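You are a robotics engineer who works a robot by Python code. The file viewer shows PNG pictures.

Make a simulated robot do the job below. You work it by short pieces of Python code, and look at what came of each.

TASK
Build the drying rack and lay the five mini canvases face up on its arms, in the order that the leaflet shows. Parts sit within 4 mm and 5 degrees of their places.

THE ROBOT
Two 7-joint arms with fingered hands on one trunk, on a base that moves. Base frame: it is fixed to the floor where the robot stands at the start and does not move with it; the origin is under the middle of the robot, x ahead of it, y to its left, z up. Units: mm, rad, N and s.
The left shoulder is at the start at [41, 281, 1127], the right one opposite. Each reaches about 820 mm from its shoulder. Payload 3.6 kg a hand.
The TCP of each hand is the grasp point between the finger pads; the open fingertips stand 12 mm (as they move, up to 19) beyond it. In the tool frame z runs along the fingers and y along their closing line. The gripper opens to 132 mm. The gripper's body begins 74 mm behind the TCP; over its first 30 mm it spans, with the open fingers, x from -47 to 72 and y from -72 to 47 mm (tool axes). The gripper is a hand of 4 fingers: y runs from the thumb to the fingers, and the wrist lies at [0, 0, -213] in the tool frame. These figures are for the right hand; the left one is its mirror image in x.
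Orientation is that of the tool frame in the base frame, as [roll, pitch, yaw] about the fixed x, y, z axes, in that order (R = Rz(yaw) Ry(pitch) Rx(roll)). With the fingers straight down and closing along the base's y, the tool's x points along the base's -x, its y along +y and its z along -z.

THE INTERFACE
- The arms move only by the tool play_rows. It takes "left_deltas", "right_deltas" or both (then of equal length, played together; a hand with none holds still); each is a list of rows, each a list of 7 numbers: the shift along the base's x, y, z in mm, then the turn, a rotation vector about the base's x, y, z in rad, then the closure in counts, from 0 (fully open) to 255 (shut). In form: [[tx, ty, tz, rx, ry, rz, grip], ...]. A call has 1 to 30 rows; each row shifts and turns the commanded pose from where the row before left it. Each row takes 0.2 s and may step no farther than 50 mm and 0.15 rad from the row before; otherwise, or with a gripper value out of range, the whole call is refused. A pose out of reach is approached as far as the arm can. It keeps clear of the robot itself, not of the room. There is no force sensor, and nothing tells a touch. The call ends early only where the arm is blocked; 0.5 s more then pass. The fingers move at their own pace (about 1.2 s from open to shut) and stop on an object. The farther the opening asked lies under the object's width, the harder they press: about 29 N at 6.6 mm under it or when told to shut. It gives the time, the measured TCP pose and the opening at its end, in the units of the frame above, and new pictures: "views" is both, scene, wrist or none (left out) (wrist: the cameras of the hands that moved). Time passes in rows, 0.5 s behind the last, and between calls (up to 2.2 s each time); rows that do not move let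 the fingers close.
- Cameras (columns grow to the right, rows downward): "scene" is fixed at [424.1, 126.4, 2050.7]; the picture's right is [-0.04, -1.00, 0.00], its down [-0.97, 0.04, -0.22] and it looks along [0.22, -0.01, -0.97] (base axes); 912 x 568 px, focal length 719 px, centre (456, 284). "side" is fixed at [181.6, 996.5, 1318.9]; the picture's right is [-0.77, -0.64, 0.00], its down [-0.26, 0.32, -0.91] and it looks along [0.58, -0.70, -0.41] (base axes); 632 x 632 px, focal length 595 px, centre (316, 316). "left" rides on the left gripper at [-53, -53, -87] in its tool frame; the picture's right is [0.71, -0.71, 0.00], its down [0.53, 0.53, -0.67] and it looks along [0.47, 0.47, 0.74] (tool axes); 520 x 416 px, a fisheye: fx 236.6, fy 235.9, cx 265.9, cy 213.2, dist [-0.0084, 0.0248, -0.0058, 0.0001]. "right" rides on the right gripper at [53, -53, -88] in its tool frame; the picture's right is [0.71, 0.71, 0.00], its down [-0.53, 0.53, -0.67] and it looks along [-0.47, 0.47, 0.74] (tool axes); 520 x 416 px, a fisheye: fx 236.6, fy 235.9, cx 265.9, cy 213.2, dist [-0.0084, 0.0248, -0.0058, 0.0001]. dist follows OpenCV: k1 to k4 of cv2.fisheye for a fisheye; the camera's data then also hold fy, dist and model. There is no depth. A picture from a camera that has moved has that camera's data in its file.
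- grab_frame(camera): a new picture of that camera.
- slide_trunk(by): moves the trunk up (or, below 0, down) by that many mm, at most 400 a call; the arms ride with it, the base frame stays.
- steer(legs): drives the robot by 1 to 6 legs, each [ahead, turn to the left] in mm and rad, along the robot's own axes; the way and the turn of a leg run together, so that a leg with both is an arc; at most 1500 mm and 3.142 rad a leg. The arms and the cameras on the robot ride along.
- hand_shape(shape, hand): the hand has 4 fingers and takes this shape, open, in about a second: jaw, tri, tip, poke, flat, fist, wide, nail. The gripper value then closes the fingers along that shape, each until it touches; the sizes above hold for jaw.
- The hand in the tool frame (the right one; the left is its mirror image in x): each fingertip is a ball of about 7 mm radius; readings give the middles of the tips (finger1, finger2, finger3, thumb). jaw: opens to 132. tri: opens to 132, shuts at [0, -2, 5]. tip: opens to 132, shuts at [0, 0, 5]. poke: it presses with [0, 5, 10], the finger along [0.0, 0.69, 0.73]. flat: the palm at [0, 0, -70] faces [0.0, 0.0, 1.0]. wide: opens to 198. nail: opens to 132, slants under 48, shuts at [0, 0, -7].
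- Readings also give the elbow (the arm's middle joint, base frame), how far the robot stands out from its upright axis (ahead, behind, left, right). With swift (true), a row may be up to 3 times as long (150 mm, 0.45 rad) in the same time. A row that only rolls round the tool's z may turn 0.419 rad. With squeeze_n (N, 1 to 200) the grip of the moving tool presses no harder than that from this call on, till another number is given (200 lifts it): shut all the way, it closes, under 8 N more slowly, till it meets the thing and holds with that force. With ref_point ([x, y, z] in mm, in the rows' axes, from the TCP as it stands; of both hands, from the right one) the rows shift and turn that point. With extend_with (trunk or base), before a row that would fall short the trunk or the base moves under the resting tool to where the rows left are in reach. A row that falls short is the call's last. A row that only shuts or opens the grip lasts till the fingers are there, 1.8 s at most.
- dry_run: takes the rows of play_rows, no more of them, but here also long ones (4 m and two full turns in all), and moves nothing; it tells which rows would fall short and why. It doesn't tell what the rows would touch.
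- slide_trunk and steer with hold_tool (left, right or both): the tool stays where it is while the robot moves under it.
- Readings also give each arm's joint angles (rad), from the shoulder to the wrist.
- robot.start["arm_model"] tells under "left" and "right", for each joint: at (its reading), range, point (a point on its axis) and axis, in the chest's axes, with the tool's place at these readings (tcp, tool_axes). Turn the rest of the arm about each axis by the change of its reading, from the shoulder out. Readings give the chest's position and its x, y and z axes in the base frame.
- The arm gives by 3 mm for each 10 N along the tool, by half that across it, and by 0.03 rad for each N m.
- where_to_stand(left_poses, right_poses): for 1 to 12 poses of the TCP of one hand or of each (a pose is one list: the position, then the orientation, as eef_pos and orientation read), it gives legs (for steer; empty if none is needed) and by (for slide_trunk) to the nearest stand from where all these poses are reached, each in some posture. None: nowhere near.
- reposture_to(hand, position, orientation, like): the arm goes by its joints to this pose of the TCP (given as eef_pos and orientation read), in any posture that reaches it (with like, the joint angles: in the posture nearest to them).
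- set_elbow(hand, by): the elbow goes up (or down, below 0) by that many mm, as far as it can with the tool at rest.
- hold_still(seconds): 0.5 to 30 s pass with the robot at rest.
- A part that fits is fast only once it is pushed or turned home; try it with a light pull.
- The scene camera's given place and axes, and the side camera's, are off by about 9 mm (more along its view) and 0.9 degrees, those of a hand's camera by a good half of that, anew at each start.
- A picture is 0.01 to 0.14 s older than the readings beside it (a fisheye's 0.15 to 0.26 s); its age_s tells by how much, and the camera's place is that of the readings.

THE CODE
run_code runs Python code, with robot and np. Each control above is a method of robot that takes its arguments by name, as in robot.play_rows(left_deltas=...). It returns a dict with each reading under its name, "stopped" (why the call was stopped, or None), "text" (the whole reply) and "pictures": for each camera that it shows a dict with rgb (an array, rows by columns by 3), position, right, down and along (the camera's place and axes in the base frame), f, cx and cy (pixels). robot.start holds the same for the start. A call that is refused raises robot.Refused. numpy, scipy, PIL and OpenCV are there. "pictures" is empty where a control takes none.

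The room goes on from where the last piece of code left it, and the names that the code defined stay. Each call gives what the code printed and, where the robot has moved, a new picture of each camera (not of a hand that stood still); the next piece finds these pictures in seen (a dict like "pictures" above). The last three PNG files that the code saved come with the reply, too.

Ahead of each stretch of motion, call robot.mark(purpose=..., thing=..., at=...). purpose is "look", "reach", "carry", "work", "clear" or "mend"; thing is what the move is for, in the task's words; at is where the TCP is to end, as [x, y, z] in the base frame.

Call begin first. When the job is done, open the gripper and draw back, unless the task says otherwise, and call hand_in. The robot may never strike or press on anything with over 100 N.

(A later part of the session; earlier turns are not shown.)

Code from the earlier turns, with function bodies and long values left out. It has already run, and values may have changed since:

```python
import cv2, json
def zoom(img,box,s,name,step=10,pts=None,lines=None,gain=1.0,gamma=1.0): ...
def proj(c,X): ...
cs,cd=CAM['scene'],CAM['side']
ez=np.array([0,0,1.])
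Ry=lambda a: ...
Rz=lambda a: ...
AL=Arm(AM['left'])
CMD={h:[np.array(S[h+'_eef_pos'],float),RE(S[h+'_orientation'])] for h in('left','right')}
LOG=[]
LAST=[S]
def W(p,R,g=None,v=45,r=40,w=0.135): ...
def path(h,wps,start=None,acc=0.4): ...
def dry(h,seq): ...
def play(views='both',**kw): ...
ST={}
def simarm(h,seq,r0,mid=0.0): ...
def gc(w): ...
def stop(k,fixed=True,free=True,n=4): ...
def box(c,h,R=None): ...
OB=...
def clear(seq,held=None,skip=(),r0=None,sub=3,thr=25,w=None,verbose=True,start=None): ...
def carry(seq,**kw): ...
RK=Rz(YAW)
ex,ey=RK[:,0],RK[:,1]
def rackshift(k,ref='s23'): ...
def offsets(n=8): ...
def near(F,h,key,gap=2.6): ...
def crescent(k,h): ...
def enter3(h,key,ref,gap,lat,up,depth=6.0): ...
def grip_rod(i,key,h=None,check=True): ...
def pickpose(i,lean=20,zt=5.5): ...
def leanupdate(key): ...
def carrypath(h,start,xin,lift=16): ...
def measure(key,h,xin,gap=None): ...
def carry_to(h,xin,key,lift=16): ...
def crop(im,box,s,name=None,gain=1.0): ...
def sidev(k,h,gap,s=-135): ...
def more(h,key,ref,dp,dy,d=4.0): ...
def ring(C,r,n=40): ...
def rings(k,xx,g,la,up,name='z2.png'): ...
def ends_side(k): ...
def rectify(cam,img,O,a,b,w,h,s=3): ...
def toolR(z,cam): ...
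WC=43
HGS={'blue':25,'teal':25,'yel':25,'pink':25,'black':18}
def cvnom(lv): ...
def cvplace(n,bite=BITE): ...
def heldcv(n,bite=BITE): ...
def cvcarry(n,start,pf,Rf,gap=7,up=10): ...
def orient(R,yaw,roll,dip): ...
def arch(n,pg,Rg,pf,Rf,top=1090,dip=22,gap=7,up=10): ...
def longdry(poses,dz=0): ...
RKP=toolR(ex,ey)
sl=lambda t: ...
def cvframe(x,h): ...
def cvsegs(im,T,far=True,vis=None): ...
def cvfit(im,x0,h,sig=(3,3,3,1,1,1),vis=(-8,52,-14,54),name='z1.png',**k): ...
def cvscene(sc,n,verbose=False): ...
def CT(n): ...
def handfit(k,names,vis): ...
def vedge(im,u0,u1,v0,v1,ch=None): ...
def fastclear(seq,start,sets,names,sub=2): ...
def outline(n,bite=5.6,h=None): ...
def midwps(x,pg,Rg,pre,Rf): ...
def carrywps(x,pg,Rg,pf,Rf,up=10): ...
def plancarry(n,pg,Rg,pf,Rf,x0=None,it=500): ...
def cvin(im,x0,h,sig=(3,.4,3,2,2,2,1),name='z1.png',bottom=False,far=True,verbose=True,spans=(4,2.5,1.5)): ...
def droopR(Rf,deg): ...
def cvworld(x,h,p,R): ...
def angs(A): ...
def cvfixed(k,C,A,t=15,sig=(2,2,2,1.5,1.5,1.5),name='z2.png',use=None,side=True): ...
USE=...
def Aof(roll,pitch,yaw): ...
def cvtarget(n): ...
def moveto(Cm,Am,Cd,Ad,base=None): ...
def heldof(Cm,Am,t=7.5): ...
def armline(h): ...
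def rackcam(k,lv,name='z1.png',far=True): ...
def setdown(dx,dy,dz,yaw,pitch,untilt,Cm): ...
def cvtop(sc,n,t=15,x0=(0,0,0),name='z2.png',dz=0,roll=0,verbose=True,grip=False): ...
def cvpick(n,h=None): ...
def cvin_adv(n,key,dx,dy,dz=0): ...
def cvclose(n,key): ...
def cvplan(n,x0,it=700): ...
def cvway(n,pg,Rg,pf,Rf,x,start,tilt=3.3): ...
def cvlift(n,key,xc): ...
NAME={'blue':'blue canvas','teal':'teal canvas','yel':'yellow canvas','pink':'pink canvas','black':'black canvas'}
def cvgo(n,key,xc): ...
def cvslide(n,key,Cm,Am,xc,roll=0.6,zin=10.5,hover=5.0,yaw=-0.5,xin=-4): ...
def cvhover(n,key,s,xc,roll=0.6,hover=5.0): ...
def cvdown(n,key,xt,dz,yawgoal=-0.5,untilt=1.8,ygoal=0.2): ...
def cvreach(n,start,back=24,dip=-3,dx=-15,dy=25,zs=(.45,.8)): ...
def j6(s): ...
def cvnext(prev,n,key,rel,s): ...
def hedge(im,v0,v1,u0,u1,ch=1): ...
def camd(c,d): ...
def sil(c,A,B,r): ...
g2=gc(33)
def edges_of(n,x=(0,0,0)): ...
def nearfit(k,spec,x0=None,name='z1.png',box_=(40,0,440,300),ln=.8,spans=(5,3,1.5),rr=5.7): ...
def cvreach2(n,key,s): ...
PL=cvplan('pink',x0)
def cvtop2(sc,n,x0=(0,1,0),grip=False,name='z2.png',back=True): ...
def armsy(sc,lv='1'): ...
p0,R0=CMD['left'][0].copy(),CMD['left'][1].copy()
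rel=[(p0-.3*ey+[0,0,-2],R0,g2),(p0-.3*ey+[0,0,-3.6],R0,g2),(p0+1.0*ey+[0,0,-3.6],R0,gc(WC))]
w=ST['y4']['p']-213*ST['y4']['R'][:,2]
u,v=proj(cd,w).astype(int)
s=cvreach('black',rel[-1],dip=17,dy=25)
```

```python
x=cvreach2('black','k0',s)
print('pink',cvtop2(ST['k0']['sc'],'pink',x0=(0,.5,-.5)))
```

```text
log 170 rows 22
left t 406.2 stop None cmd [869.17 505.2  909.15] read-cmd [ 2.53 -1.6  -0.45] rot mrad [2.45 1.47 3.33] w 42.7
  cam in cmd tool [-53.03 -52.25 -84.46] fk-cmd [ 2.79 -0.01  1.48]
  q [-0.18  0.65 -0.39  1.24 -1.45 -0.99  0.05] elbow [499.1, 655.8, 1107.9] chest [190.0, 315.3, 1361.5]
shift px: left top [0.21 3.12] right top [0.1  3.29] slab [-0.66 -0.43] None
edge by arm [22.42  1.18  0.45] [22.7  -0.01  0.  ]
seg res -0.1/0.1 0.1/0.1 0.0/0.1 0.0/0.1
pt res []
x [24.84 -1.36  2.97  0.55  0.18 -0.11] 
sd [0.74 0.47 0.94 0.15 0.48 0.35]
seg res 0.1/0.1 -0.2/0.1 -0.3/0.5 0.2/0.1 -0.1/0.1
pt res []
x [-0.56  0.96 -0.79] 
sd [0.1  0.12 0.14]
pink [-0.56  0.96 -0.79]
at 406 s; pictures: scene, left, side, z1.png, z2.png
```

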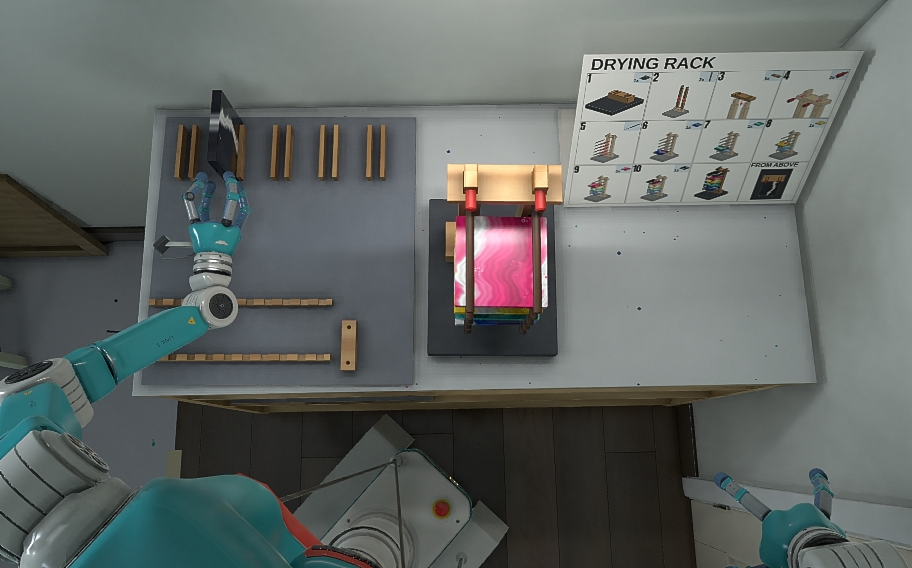

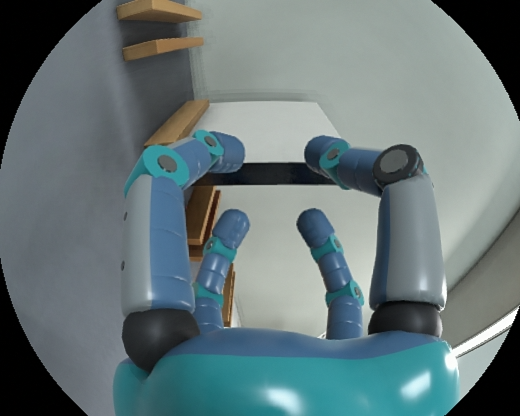

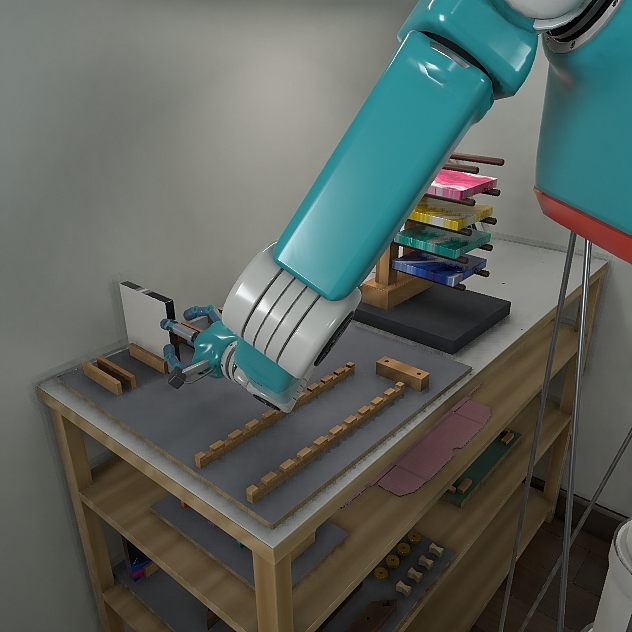

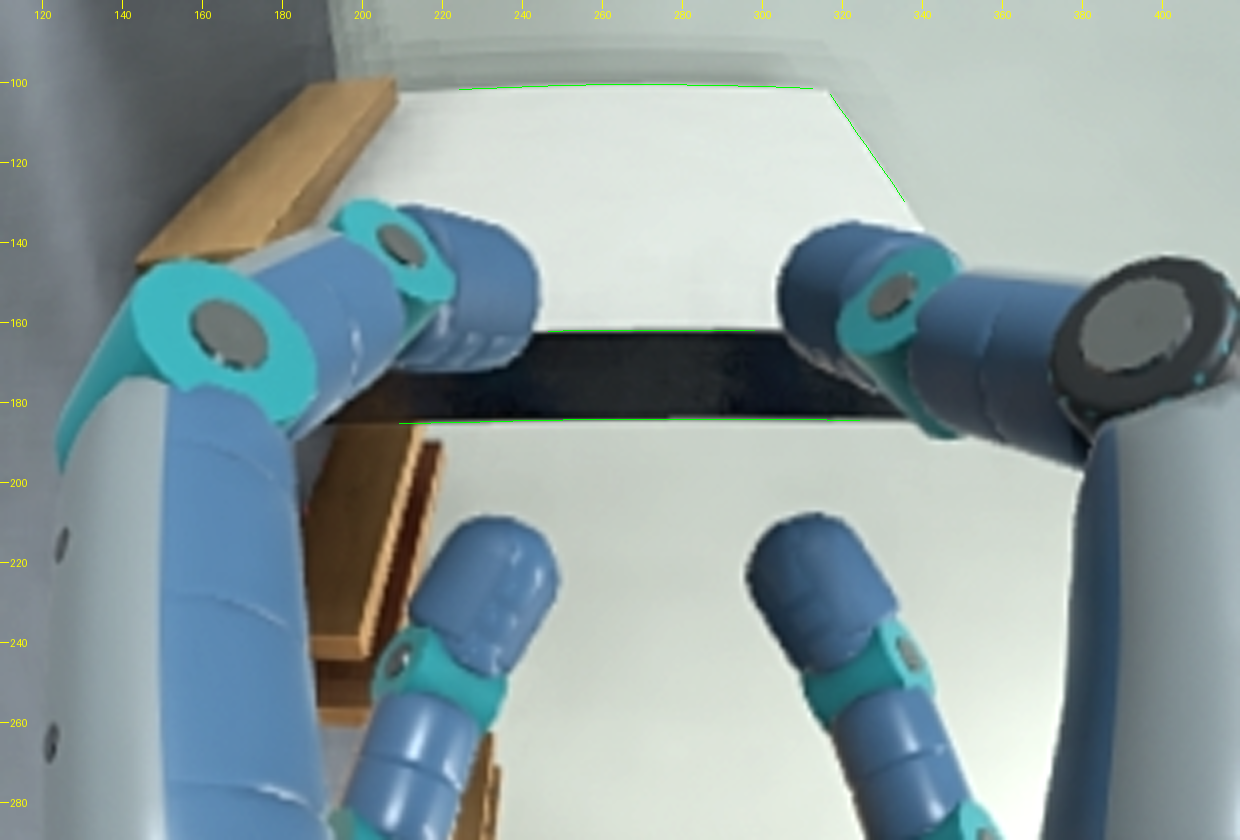

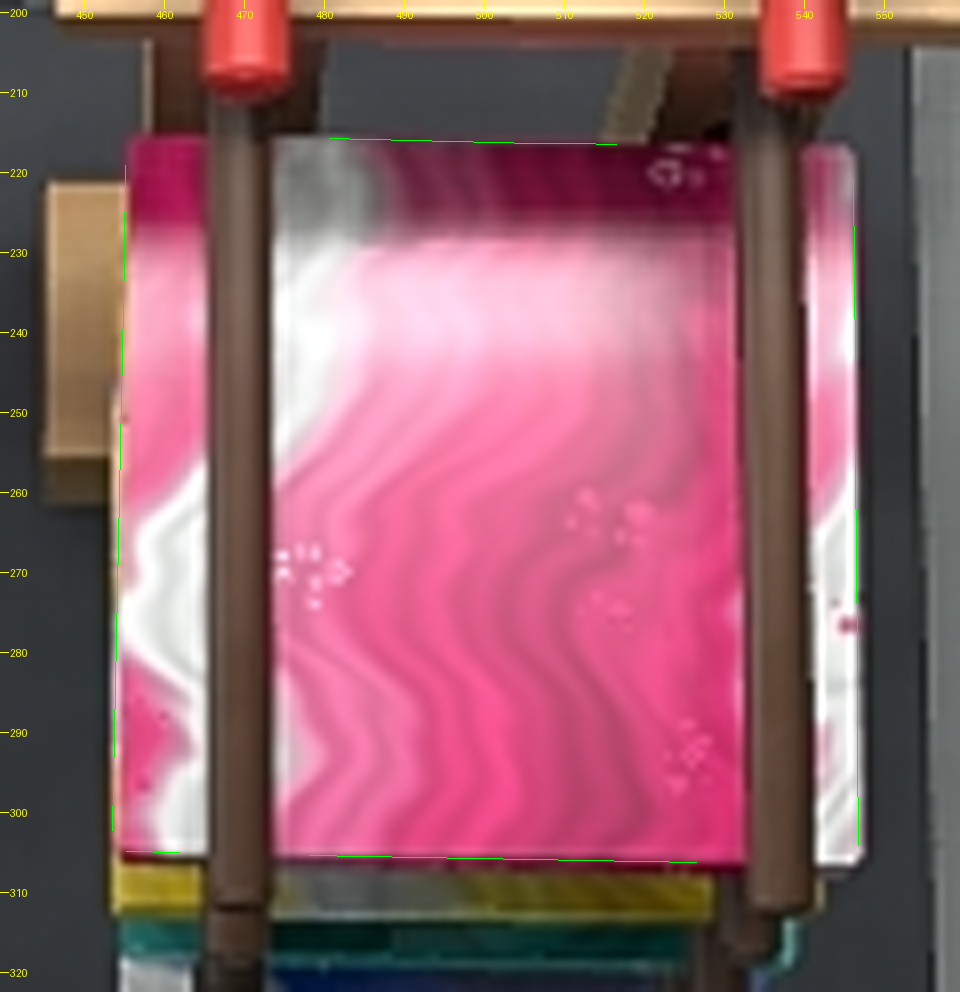

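```python
x=cvin_adv('black','k1',24.0,-0.4,0)
```

```text
log 171 rows 6
left t 407.5 stop None cmd [893.13 503.88 909.15] read-cmd [ 1.87 -0.58 -0.15] rot mrad [2.45 1.47 3.33] w 42.7
  cam in cmd tool [-53.53 -52.05 -84.54] fk-cmd [3.31 0.15 1.88]
  q [-0.12  0.66 -0.39  1.16 -1.45 -0.95  0.09] elbow [517.9, 645.3, 1111.6] chest [190.1, 315.3, 1361.4]
strip 187.66 212.43 (blue had 187.7 212.2) by arm [-0.87  0.59  0.15]
seg res -0.0/0.2 0.2/1.0 0.0/0.3 - 0.1/1.2 0.0/0.1 0.0/0.7
pt res []
x [-1.15  0.12  3.06  0.27  0.61  0.31 14.99] 
sd [0.29 0.23 0.61 0.1  0.36 0.27 0.05]
at 408 s; pictures: scene, left, side, z1.png
```

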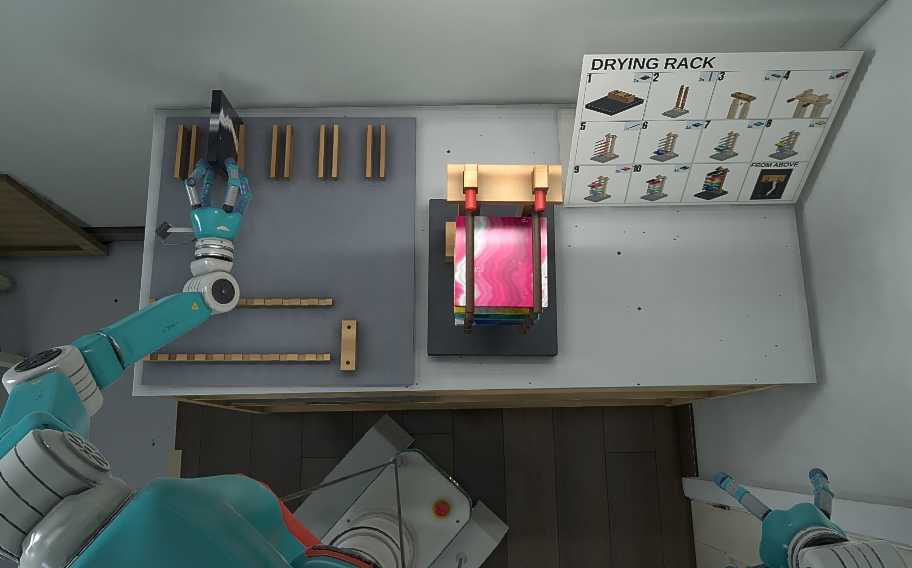

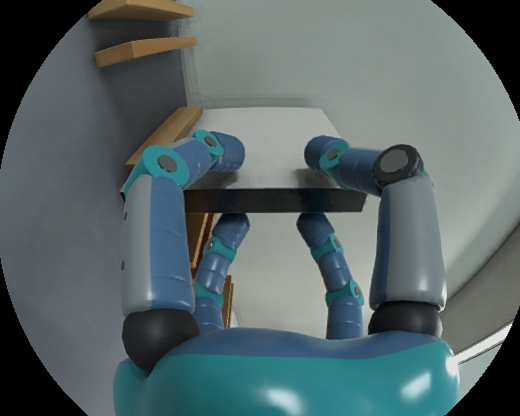

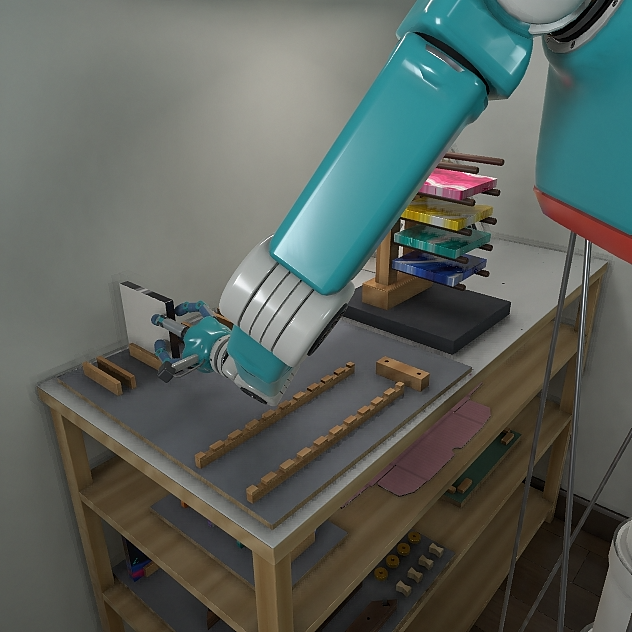

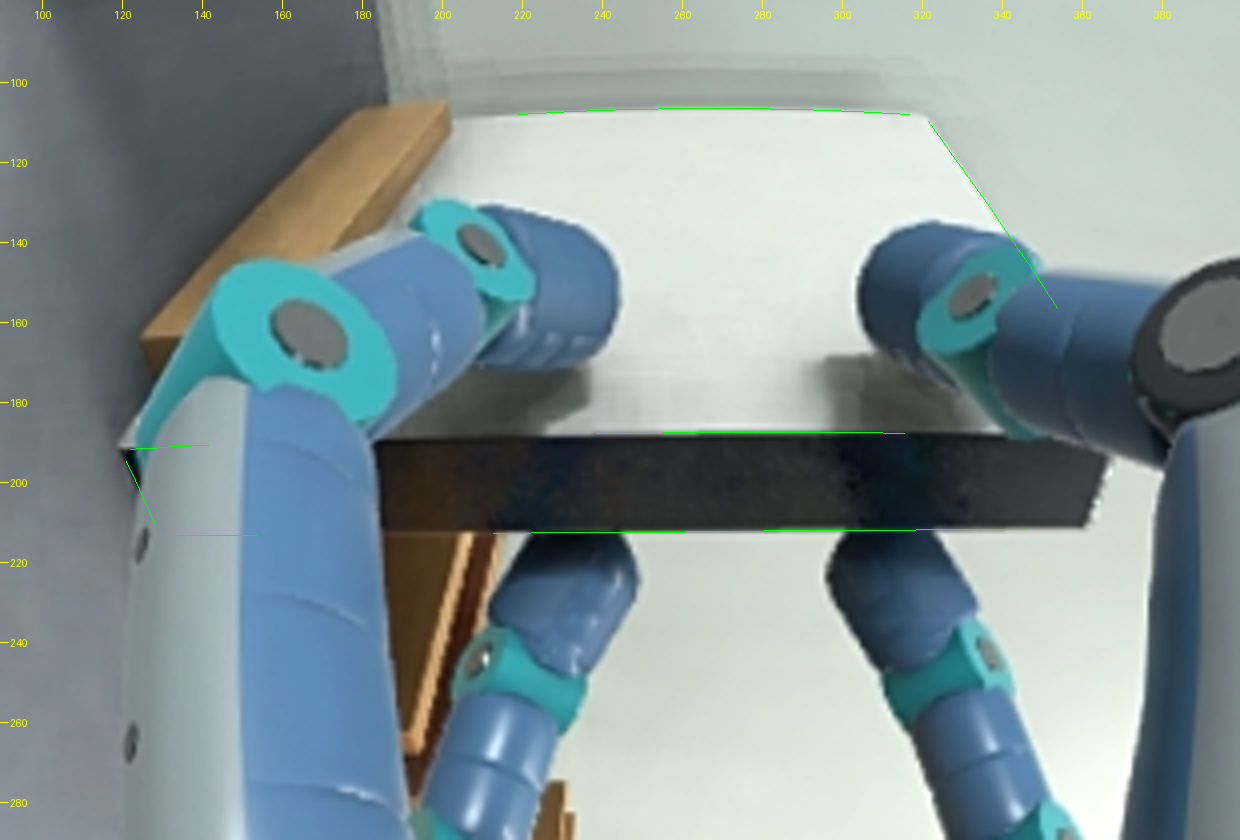

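```python
p0,R0=CMD['left'][0].copy(),CMD['left'][1].copy()
r=play(left=[(p0,R0,255)]*2,squeeze_n=7);c,im=stop('k2',n=10);print(r['left_fingertips'])
xc=cvin(im,[-1,-.5,2.5,0.3,0,0,13],HGS['black'])
```

```text
log 172 rows 2
left t 409.0 stop None cmd [893.13 503.88 909.15] read-cmd [ 1.57 -0.48 -0.35] rot mrad [2.45 1.47 3.33] w 22.0
  cam in cmd tool [-53.73 -51.97 -84.84] fk-cmd [2.66 1.07 1.19]
  q [-0.12  0.66 -0.39  1.16 -1.45 -0.95  0.09] elbow [517.9, 645.3, 1111.6] chest [190.1, 315.3, 1361.4]
[[-16.3, -0.4, 3.8], [-0.2, 16.0, 4.3], [16.1, 0.2, 4.1], [-0.1, -16.0, 3.9]]
seg res -0.0/0.7 -0.0/0.1 0.1/0.4 0.1/0.6 0.0/0.0 0.0/0.1 0.0/0.1
pt res []
x [-1.11 -0.57  2.98  0.44  0.09 -0.03 12.89] 
sd [0.18 0.14 0.41 0.08 0.26 0.22 0.1 ]
at 409 s; pictures: scene, left, side, z1.png
```

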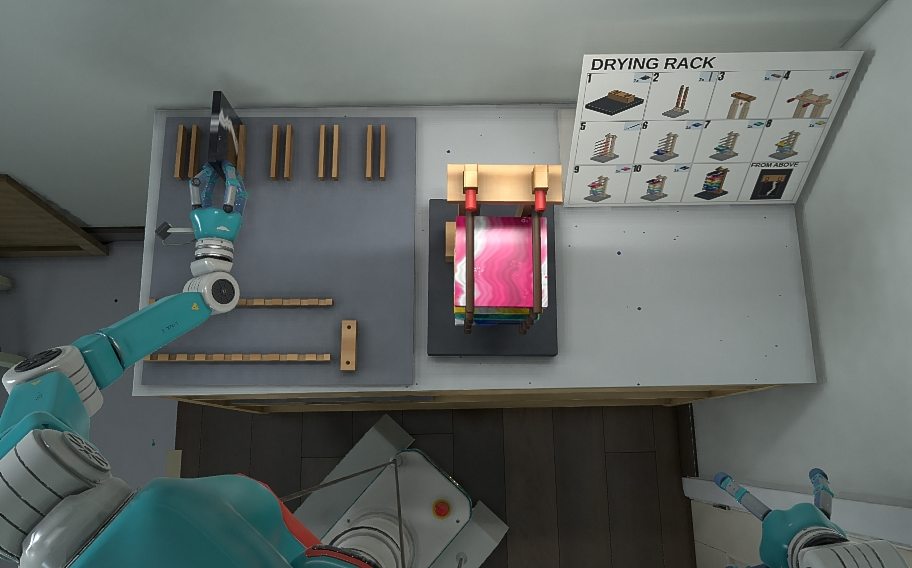

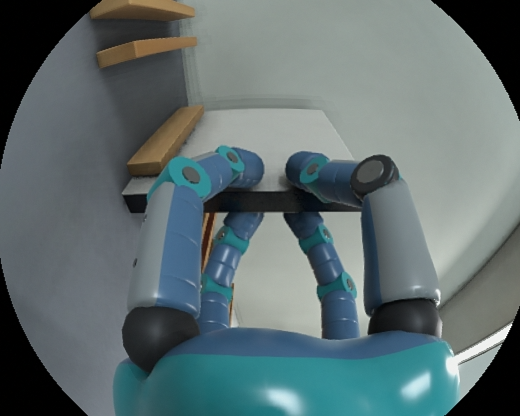

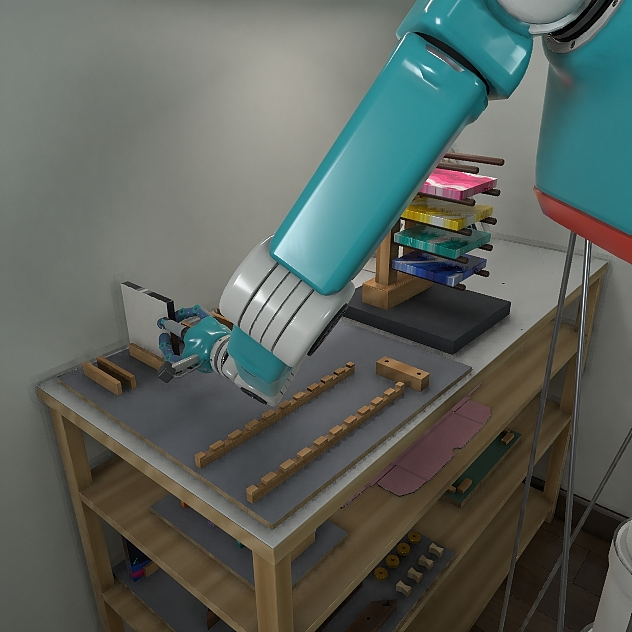

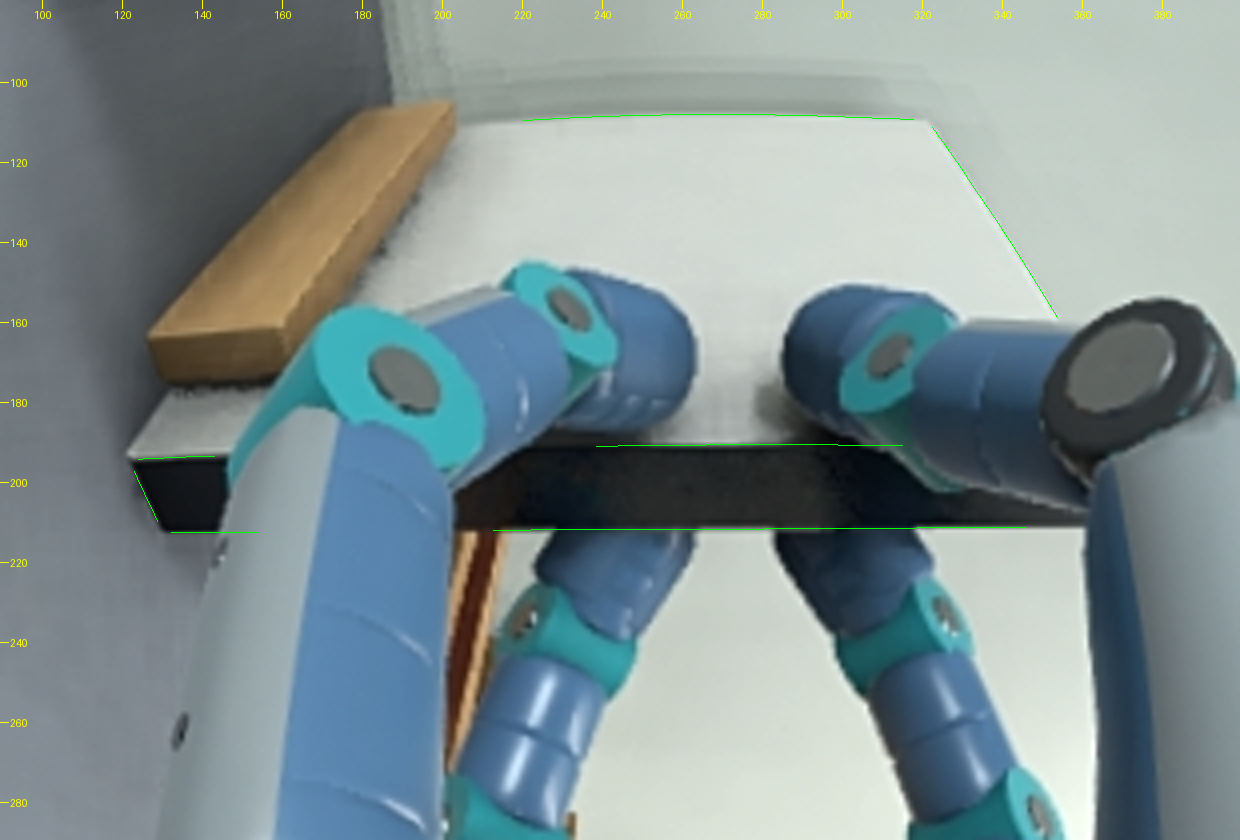

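```python
print({k:v for k,v in OB.items() if k.startswith('peg')})
OB['cap']=box(np.array([766.43,47.35,1161.5])-4.2*ex,[25,75,7.5])
def cvway(n,pg,Rg,pf,Rf,x,start,tilt=3.6,dxp=-24,dzp=12.5):
    pre=pf+140*ey+dxp*ex+[0,0,dzp];Rp=Rz(1.0)@RK@Ry(-1.0)@RK.T@droopR(Rf,tilt)
    wp=[W(pg+[0,0,40],Rg,v=16,r=8)]+midwps(x+np.tile([0,0,6,0,0,0],3),pg,Rg,pre,Rf)+[W(pre,Rp,w=.13)]
    s=path('left',wp,start=start);s+=s[-1:]*2
    H=heldcv(n,5.5);H[:,:3]+=3*ez@RKP
    clear(s,held=H,w=20,skip=(n,'slot'+n,'table'),thr=40,start=start)
    Q=np.array([a[0] for a in simarm('left',s,LAST[0],0)]);print('J6 max %.2f'%Q[:,5].max(),'largest step %.2f'%np.abs(np.diff(Q,axis=0)).max())
    print(dry('left',s));return s
DIP=np.array([3.,10.,8.])
PL=cvplan('black',PL[4])
s=cvway('black',*PL,start=(PL[0],PL[1],255));j6(s)
Q=np.array([a[0] for a in simarm('left',s,LAST[0],0.01)]);print(Q[::2].round(2));print(np.array([a[0] for a in s]).round()[::2])
```

```text
{'pegL': ('c', array([ 746.14,   92.91, 1177.03]), array([ 735.15,   93.33, 1177.03]), 7), 'pegR': ('c', array([ 742.95,    3.06, 1177.02]), array([ 731.96,    3.48, 1177.02]), 7)}
cost 17.3 -> 17.3
[[-19.  13.  48.   8.   8.   3.]
 [-42.  40.  74.  40.  40.  11.]
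 [-21.  39.  44.  70.  70.   9.]]
rows 22 {('hand', 'railF'): (10.2, 0), ('arm', 'table'): (22.9, 0), ('arm', 'railF'): (4.3, 0), ('arm', 'railN'): (44.3, 0), ('held', 'slotpink'): (35.1, 4), ('held', 'cvpink'): (34.6, 17), ('held', 'cap'): (13.2, 19), ('held', 'armL1'): (32.2, 18), ('held', 'postL'): (32.8, 19), ('held', 'pegL'): (30.2, 21)} 
 margins [0.63 1.07 2.18 0.43 1.43 1.05 2.21] ikerr 0.0 qend [-0.28  0.77 -0.    2.02 -0.81  0.6   0.79] elbow [ 510.  698. 1141.]
J6 max 0.59 largest step 0.16
every row is in reach
  J6 max 0.59 largest step 0.16 end [-0.28  0.77 -0.01  2.02 -0.79  0.59  0.78]
  J6 max 0.60 largest step 0.17 end [-0.28  0.77 -0.    2.02 -0.81  0.6   0.79]
  J6 max 0.62 largest step 0.21 end [-0.28  0.75  0.01  2.02 -0.84  0.61  0.81]
[[-0.13  0.67 -0.39  1.19 -1.44 -0.96  0.07]
 [-0.19  0.71 -0.35  1.34 -1.36 -0.94 -0.04]
 [-0.31  0.81 -0.32  1.61 -1.26 -0.82  0.01]
 [-0.4   0.92 -0.3   1.81 -1.16 -0.68  0.11]
 [-0.46  1.   -0.26  1.95 -1.12 -0.53  0.28]
 [-0.5   1.04 -0.18  2.03 -1.15 -0.33  0.5 ]
 [-0.52  0.96 -0.04  2.08 -1.2  -0.02  0.68]
 [-0.47  0.87  0.05  2.09 -1.08  0.26  0.72]
 [-0.39  0.82  0.05  2.07 -0.94  0.44  0.75]
 [-0.3   0.77  0.01  2.03 -0.83  0.57  0.78]
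 [-0.28  0.76 -0.    2.02 -0.81  0.6   0.79]]
[[ 893.  504.  915.]
 [ 893.  504.  943.]
 [ 867.  477.  975.]
 [ 840.  445. 1002.]
 [ 813.  413. 1029.]
 [ 786.  381. 1055.]
 [ 759.  350. 1081.]
 [ 732.  319. 1106.]
 [ 707.  288. 1128.]
 [ 684.  260. 1147.]
 [ 679.  254. 1151.]]
at 409 s; pictures: scene, side
```

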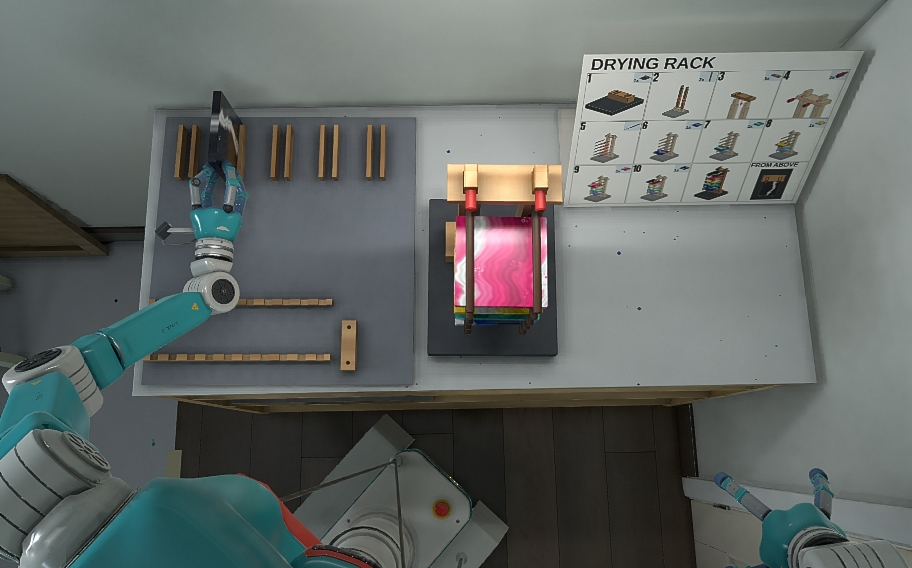

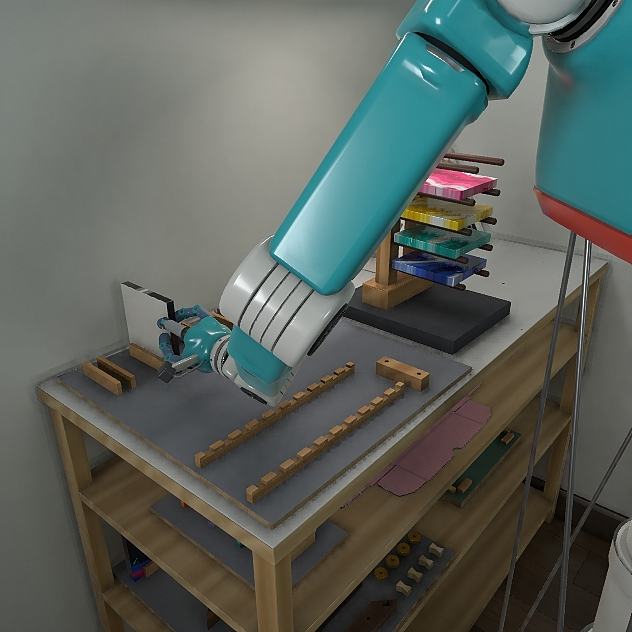

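```python
pg,Rg,pf,Rf,x=PL
def trial(x,dxp=-26,dzp=12.5,tilt=3.6):
    pre=pf+140*ey+dxp*ex+[0,0,dzp];Rp=Rz(1.0)@RK@Ry(-1.0)@RK.T@droopR(Rf,tilt)
    wp=[W(pg+[0,0,40],Rg,v=16,r=8)]+midwps(x+np.tile([0,0,6,0,0,0],3),pg,Rg,pre,Rf)+[W(pre,Rp,w=.13)]
    s=path('left',wp,start=(pg,Rg,255));out=[]
    for mid in(0,.03):
        Q=np.array([a[0] for a in simarm('left',s,LAST[0],mid)]);i=np.abs(Q[:,5]).argmin();out.append('J5 at cross %.2f step %.2f endJ3 %.2f'%(Q[i,4],np.abs(np.diff(Q,axis=0)).max(),Q[-1,2]))
    return len(s),out
for d in ([0,0,0,0,0,0],[0,0,-20,0,0,-6],[0,0,-35,0,0,-10],[0,0,20,0,0,6],[0,-30,-20,0,0,-6],[0,0,-20,8,8,-6],[0,0,-40,0,0,-6]):
    print(d,trial(x+np.r_[np.zeros(6),d,np.array(d)*.7]))
```

```text
[0, 0, 0, 0, 0, 0] (20, ['J5 at cross -1.16 step 0.16 endJ3 -0.01', 'J5 at cross -1.33 step 0.21 endJ3 0.01'])
[0, 0, -20, 0, 0, -6] (20, ['J5 at cross -1.69 step 0.25 endJ3 -0.80', 'J5 at cross -1.63 step 0.23 endJ3 -0.99'])
[0, 0, -35, 0, 0, -10] (20, ['J5 at cross -1.74 step 0.21 endJ3 -0.82', 'J5 at cross -1.68 step 0.20 endJ3 -1.01'])
[0, 0, 20, 0, 0, 6] (20, ['J5 at cross -0.71 step 0.15 endJ3 -0.12', 'J5 at cross -0.80 step 0.15 endJ3 -0.10'])
[0, -30, -20, 0, 0, -6] (20, ['J5 at cross -1.59 step 0.34 endJ3 -0.82', 'J5 at cross -1.53 step 0.30 endJ3 -0.99'])
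[0, 0, -20, 8, 8, -6] (20, ['J5 at cross -1.64 step 0.22 endJ3 -0.81', 'J5 at cross -1.59 step 0.21 endJ3 -1.00'])
[0, 0, -40, 0, 0, -6] (20, ['J5 at cross -1.73 step 0.23 endJ3 -0.83', 'J5 at cross -1.66 step 0.21 endJ3 -1.02'])
at 409 s; pictures: none, as the robot has not moved
```

```python
d=np.array([0,0,20,0,0,6.]);PL=(pg,Rg,pf,Rf,x+np.r_[np.zeros(6),d,d*.7])
cvway.__defaults__=(3.6,-26,12.5)
s=cvway('black',*PL,start=(PL[0],PL[1],255));j6(s)
xc=cvlift('black','k3',xc)
```

```text
rows 22 {('hand', 'railF'): (10.2, 0), ('arm', 'table'): (22.9, 0), ('arm', 'railF'): (4.3, 0), ('arm', 'railN'): (44.3, 0), ('held', 'slotpink'): (34.7, 4), ('held', 'cvpink'): (34.3, 17), ('held', 'cap'): (14.7, 18), ('held', 'armL1'): (32.2, 18), ('held', 'postL'): (34.4, 18), ('held', 'pegL'): (30.9, 21)} 
 margins [0.63 1.07 2.18 0.39 1.43 1.05 2.45] ikerr 0.0 qend [-0.27  0.91 -0.11  2.03 -0.52  0.5   0.55] elbow [ 535.  714. 1172.]
J6 max 0.49 largest step 0.15
every row is in reach
  J6 max 0.49 largest step 0.15 end [-0.27  0.92 -0.12  2.03 -0.5   0.49  0.53]
  J6 max 0.50 largest step 0.15 end [-0.27  0.91 -0.11  2.03 -0.52  0.5   0.55]
  J6 max 0.51 largest step 0.15 end [-0.27  0.9  -0.1   2.03 -0.55  0.5   0.57]
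log 173 rows 5
left t 410.2 stop None cmd [893.13 503.88 925.15] read-cmd [ 2.47  0.22 -0.05] rot mrad [ 3.32 -2.11 -0.14] w 21.5
  cam in cmd tool [-51.61 -51.82 -84.88] fk-cmd [ 2.1  -0.89  2.1 ]
  q [-0.15  0.68 -0.37  1.25 -1.41 -0.95  0.02] elbow [513.8, 655.6, 1112.3] chest [190.3, 315.3, 1361.4]
seg res 0.0/0.7 0.1/0.2 0.1/0.2 -0.1/0.1 -0.0/0.1 -0.1/0.3 0.0/0.1
pt res []
x [-2.26 -0.36  3.2   0.55  2.64  0.35 12.71] 
sd [0.2  0.16 0.43 0.09 0.27 0.23 0.11]
[[-16.3, -0.4, 3.8], [-0.2, 16.0, 4.3], [16.0, 0.0, 5.8], [-0.1, -14.8, 4.8]]
at 410 s; pictures: scene, left, side, z1.png
```

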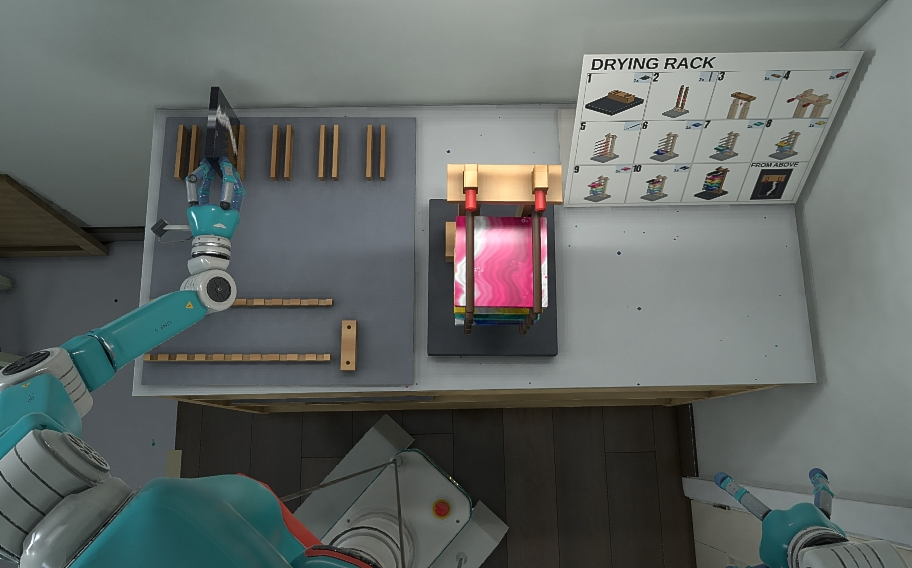

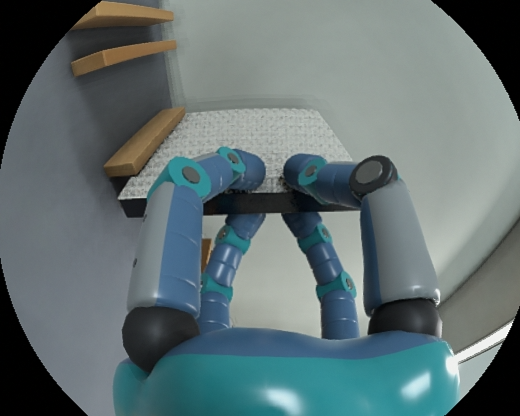

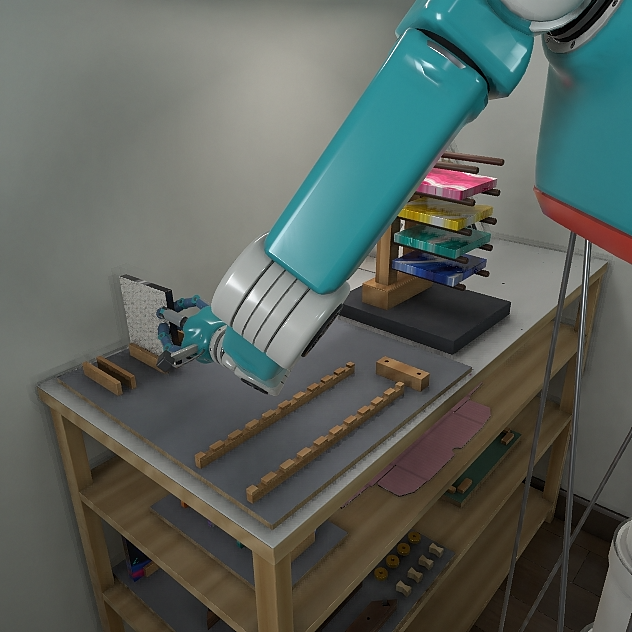

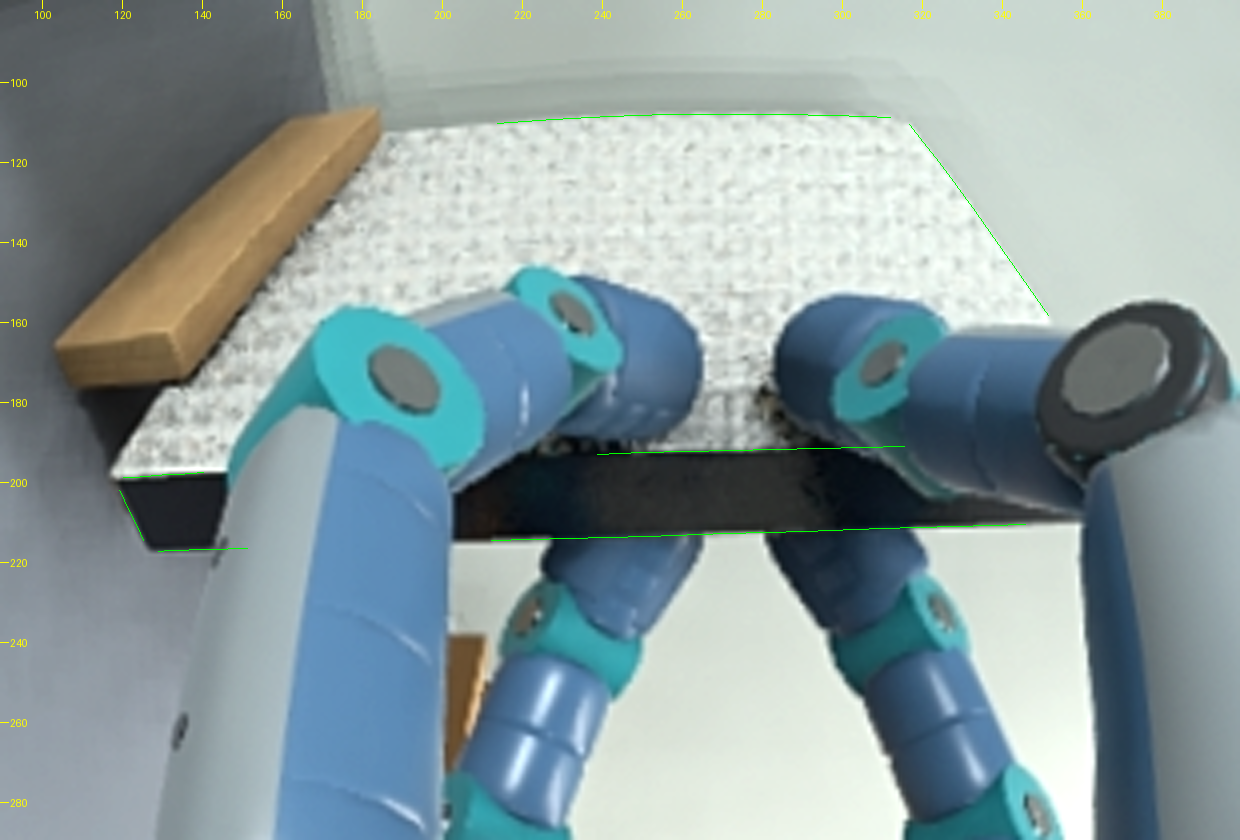

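```python
n='black';s=cvway(n,*PL,start=(*CMD['left'],255));t=dry('left',s);assert t.startswith('every'),t
r=carry(s);c,im=stop('k4',n=12);st=ST['k4'];print(r['left_fingertips'])
xc=cvin(cv2.medianBlur(im,5),[-1.5,-1,2.5,4.2,1.8,0.3,13],HGS[n],bottom=True,spans=(2.5,1.5,1.2))
C,A_=cvworld(xc,HGS[n],st['p'],st['R']);Ct=cvtarget(n);print('by hand camera',(C-Ct)@RK,angs(A_))
C2,A2=cvfixed('k4',C,A_,t=13,use=USE);print('fixed',(C2-Ct)@RK,angs(A2))
```

```text
rows 21 {('hand', 'railF'): (26.2, 0), ('arm', 'table'): (38.9, 0), ('arm', 'railF'): (20.3, 0), ('arm', 'railN'): (55.0, 0), ('held', 'slotpink'): (34.7, 3), ('held', 'cvpink'): (34.3, 16), ('held', 'cap'): (14.7, 17), ('held', 'armL1'): (32.2, 17), ('held', 'postL'): (34.4, 17), ('held', 'pegL'): (30.9, 20)} 
 margins [0.63 1.09 2.2  0.39 1.47 1.06 2.46] ikerr 0.0 qend [-0.27  0.91 -0.11  2.03 -0.51  0.49  0.54] elbow [ 536.  714. 1172.]
J6 max 0.49 largest step 0.15
every row is in reach
log 174 rows 21
left t 414.9 stop None cmd [ 677.42  254.18 1151.11] read-cmd [ 3.28 -1.18  1.29] rot mrad [-0.25 -2.17 -2.54] w 21.4
  cam in cmd tool [-49.91 -55.43 -86.7 ] fk-cmd [ 2.57 -0.64  2.54]
  q [-0.26  0.93 -0.12  2.03 -0.5   0.49  0.54] elbow [539.6, 713.8, 1174.7] chest [189.6, 315.3, 1361.0]
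[[-15.1, 0.7, 3.3], [-0.4, 15.4, 5.6], [14.5, 0.0, 3.8], [-0.1, -14.8, 4.8]]
seg res -0.1/0.6 -0.3/0.1 -0.0/0.4 -0.0/0.4 -0.6/0.0 -0.1/0.3 -0.0/0.4 0.1/0.3 0.9/0.1
pt res []
x [-1.65 -0.79  2.29  3.82  0.63  0.24 12.84] 
sd [0.24 0.2  0.39 0.1  0.19 0.18 0.12]
by hand camera [-20.2  140.95  14.04] [ 0.22 -1.36  0.23]
seg res 0.2/0.2 -0.2/0.6 -0.0/0.4 0.1/0.5 0.4/0.5 0.0/0.7 0.1/0.3
pt res []
x [ 0.52  0.75  0.06 -0.03  0.12  0.89] 
sd [0.14 0.11 0.17 0.14 0.23 0.14]
fixed [-19.69 141.71  14.09] [ 0.2  -1.24  1.12]
at 415 s; pictures: scene, left, side, z1.png, z2.png
```

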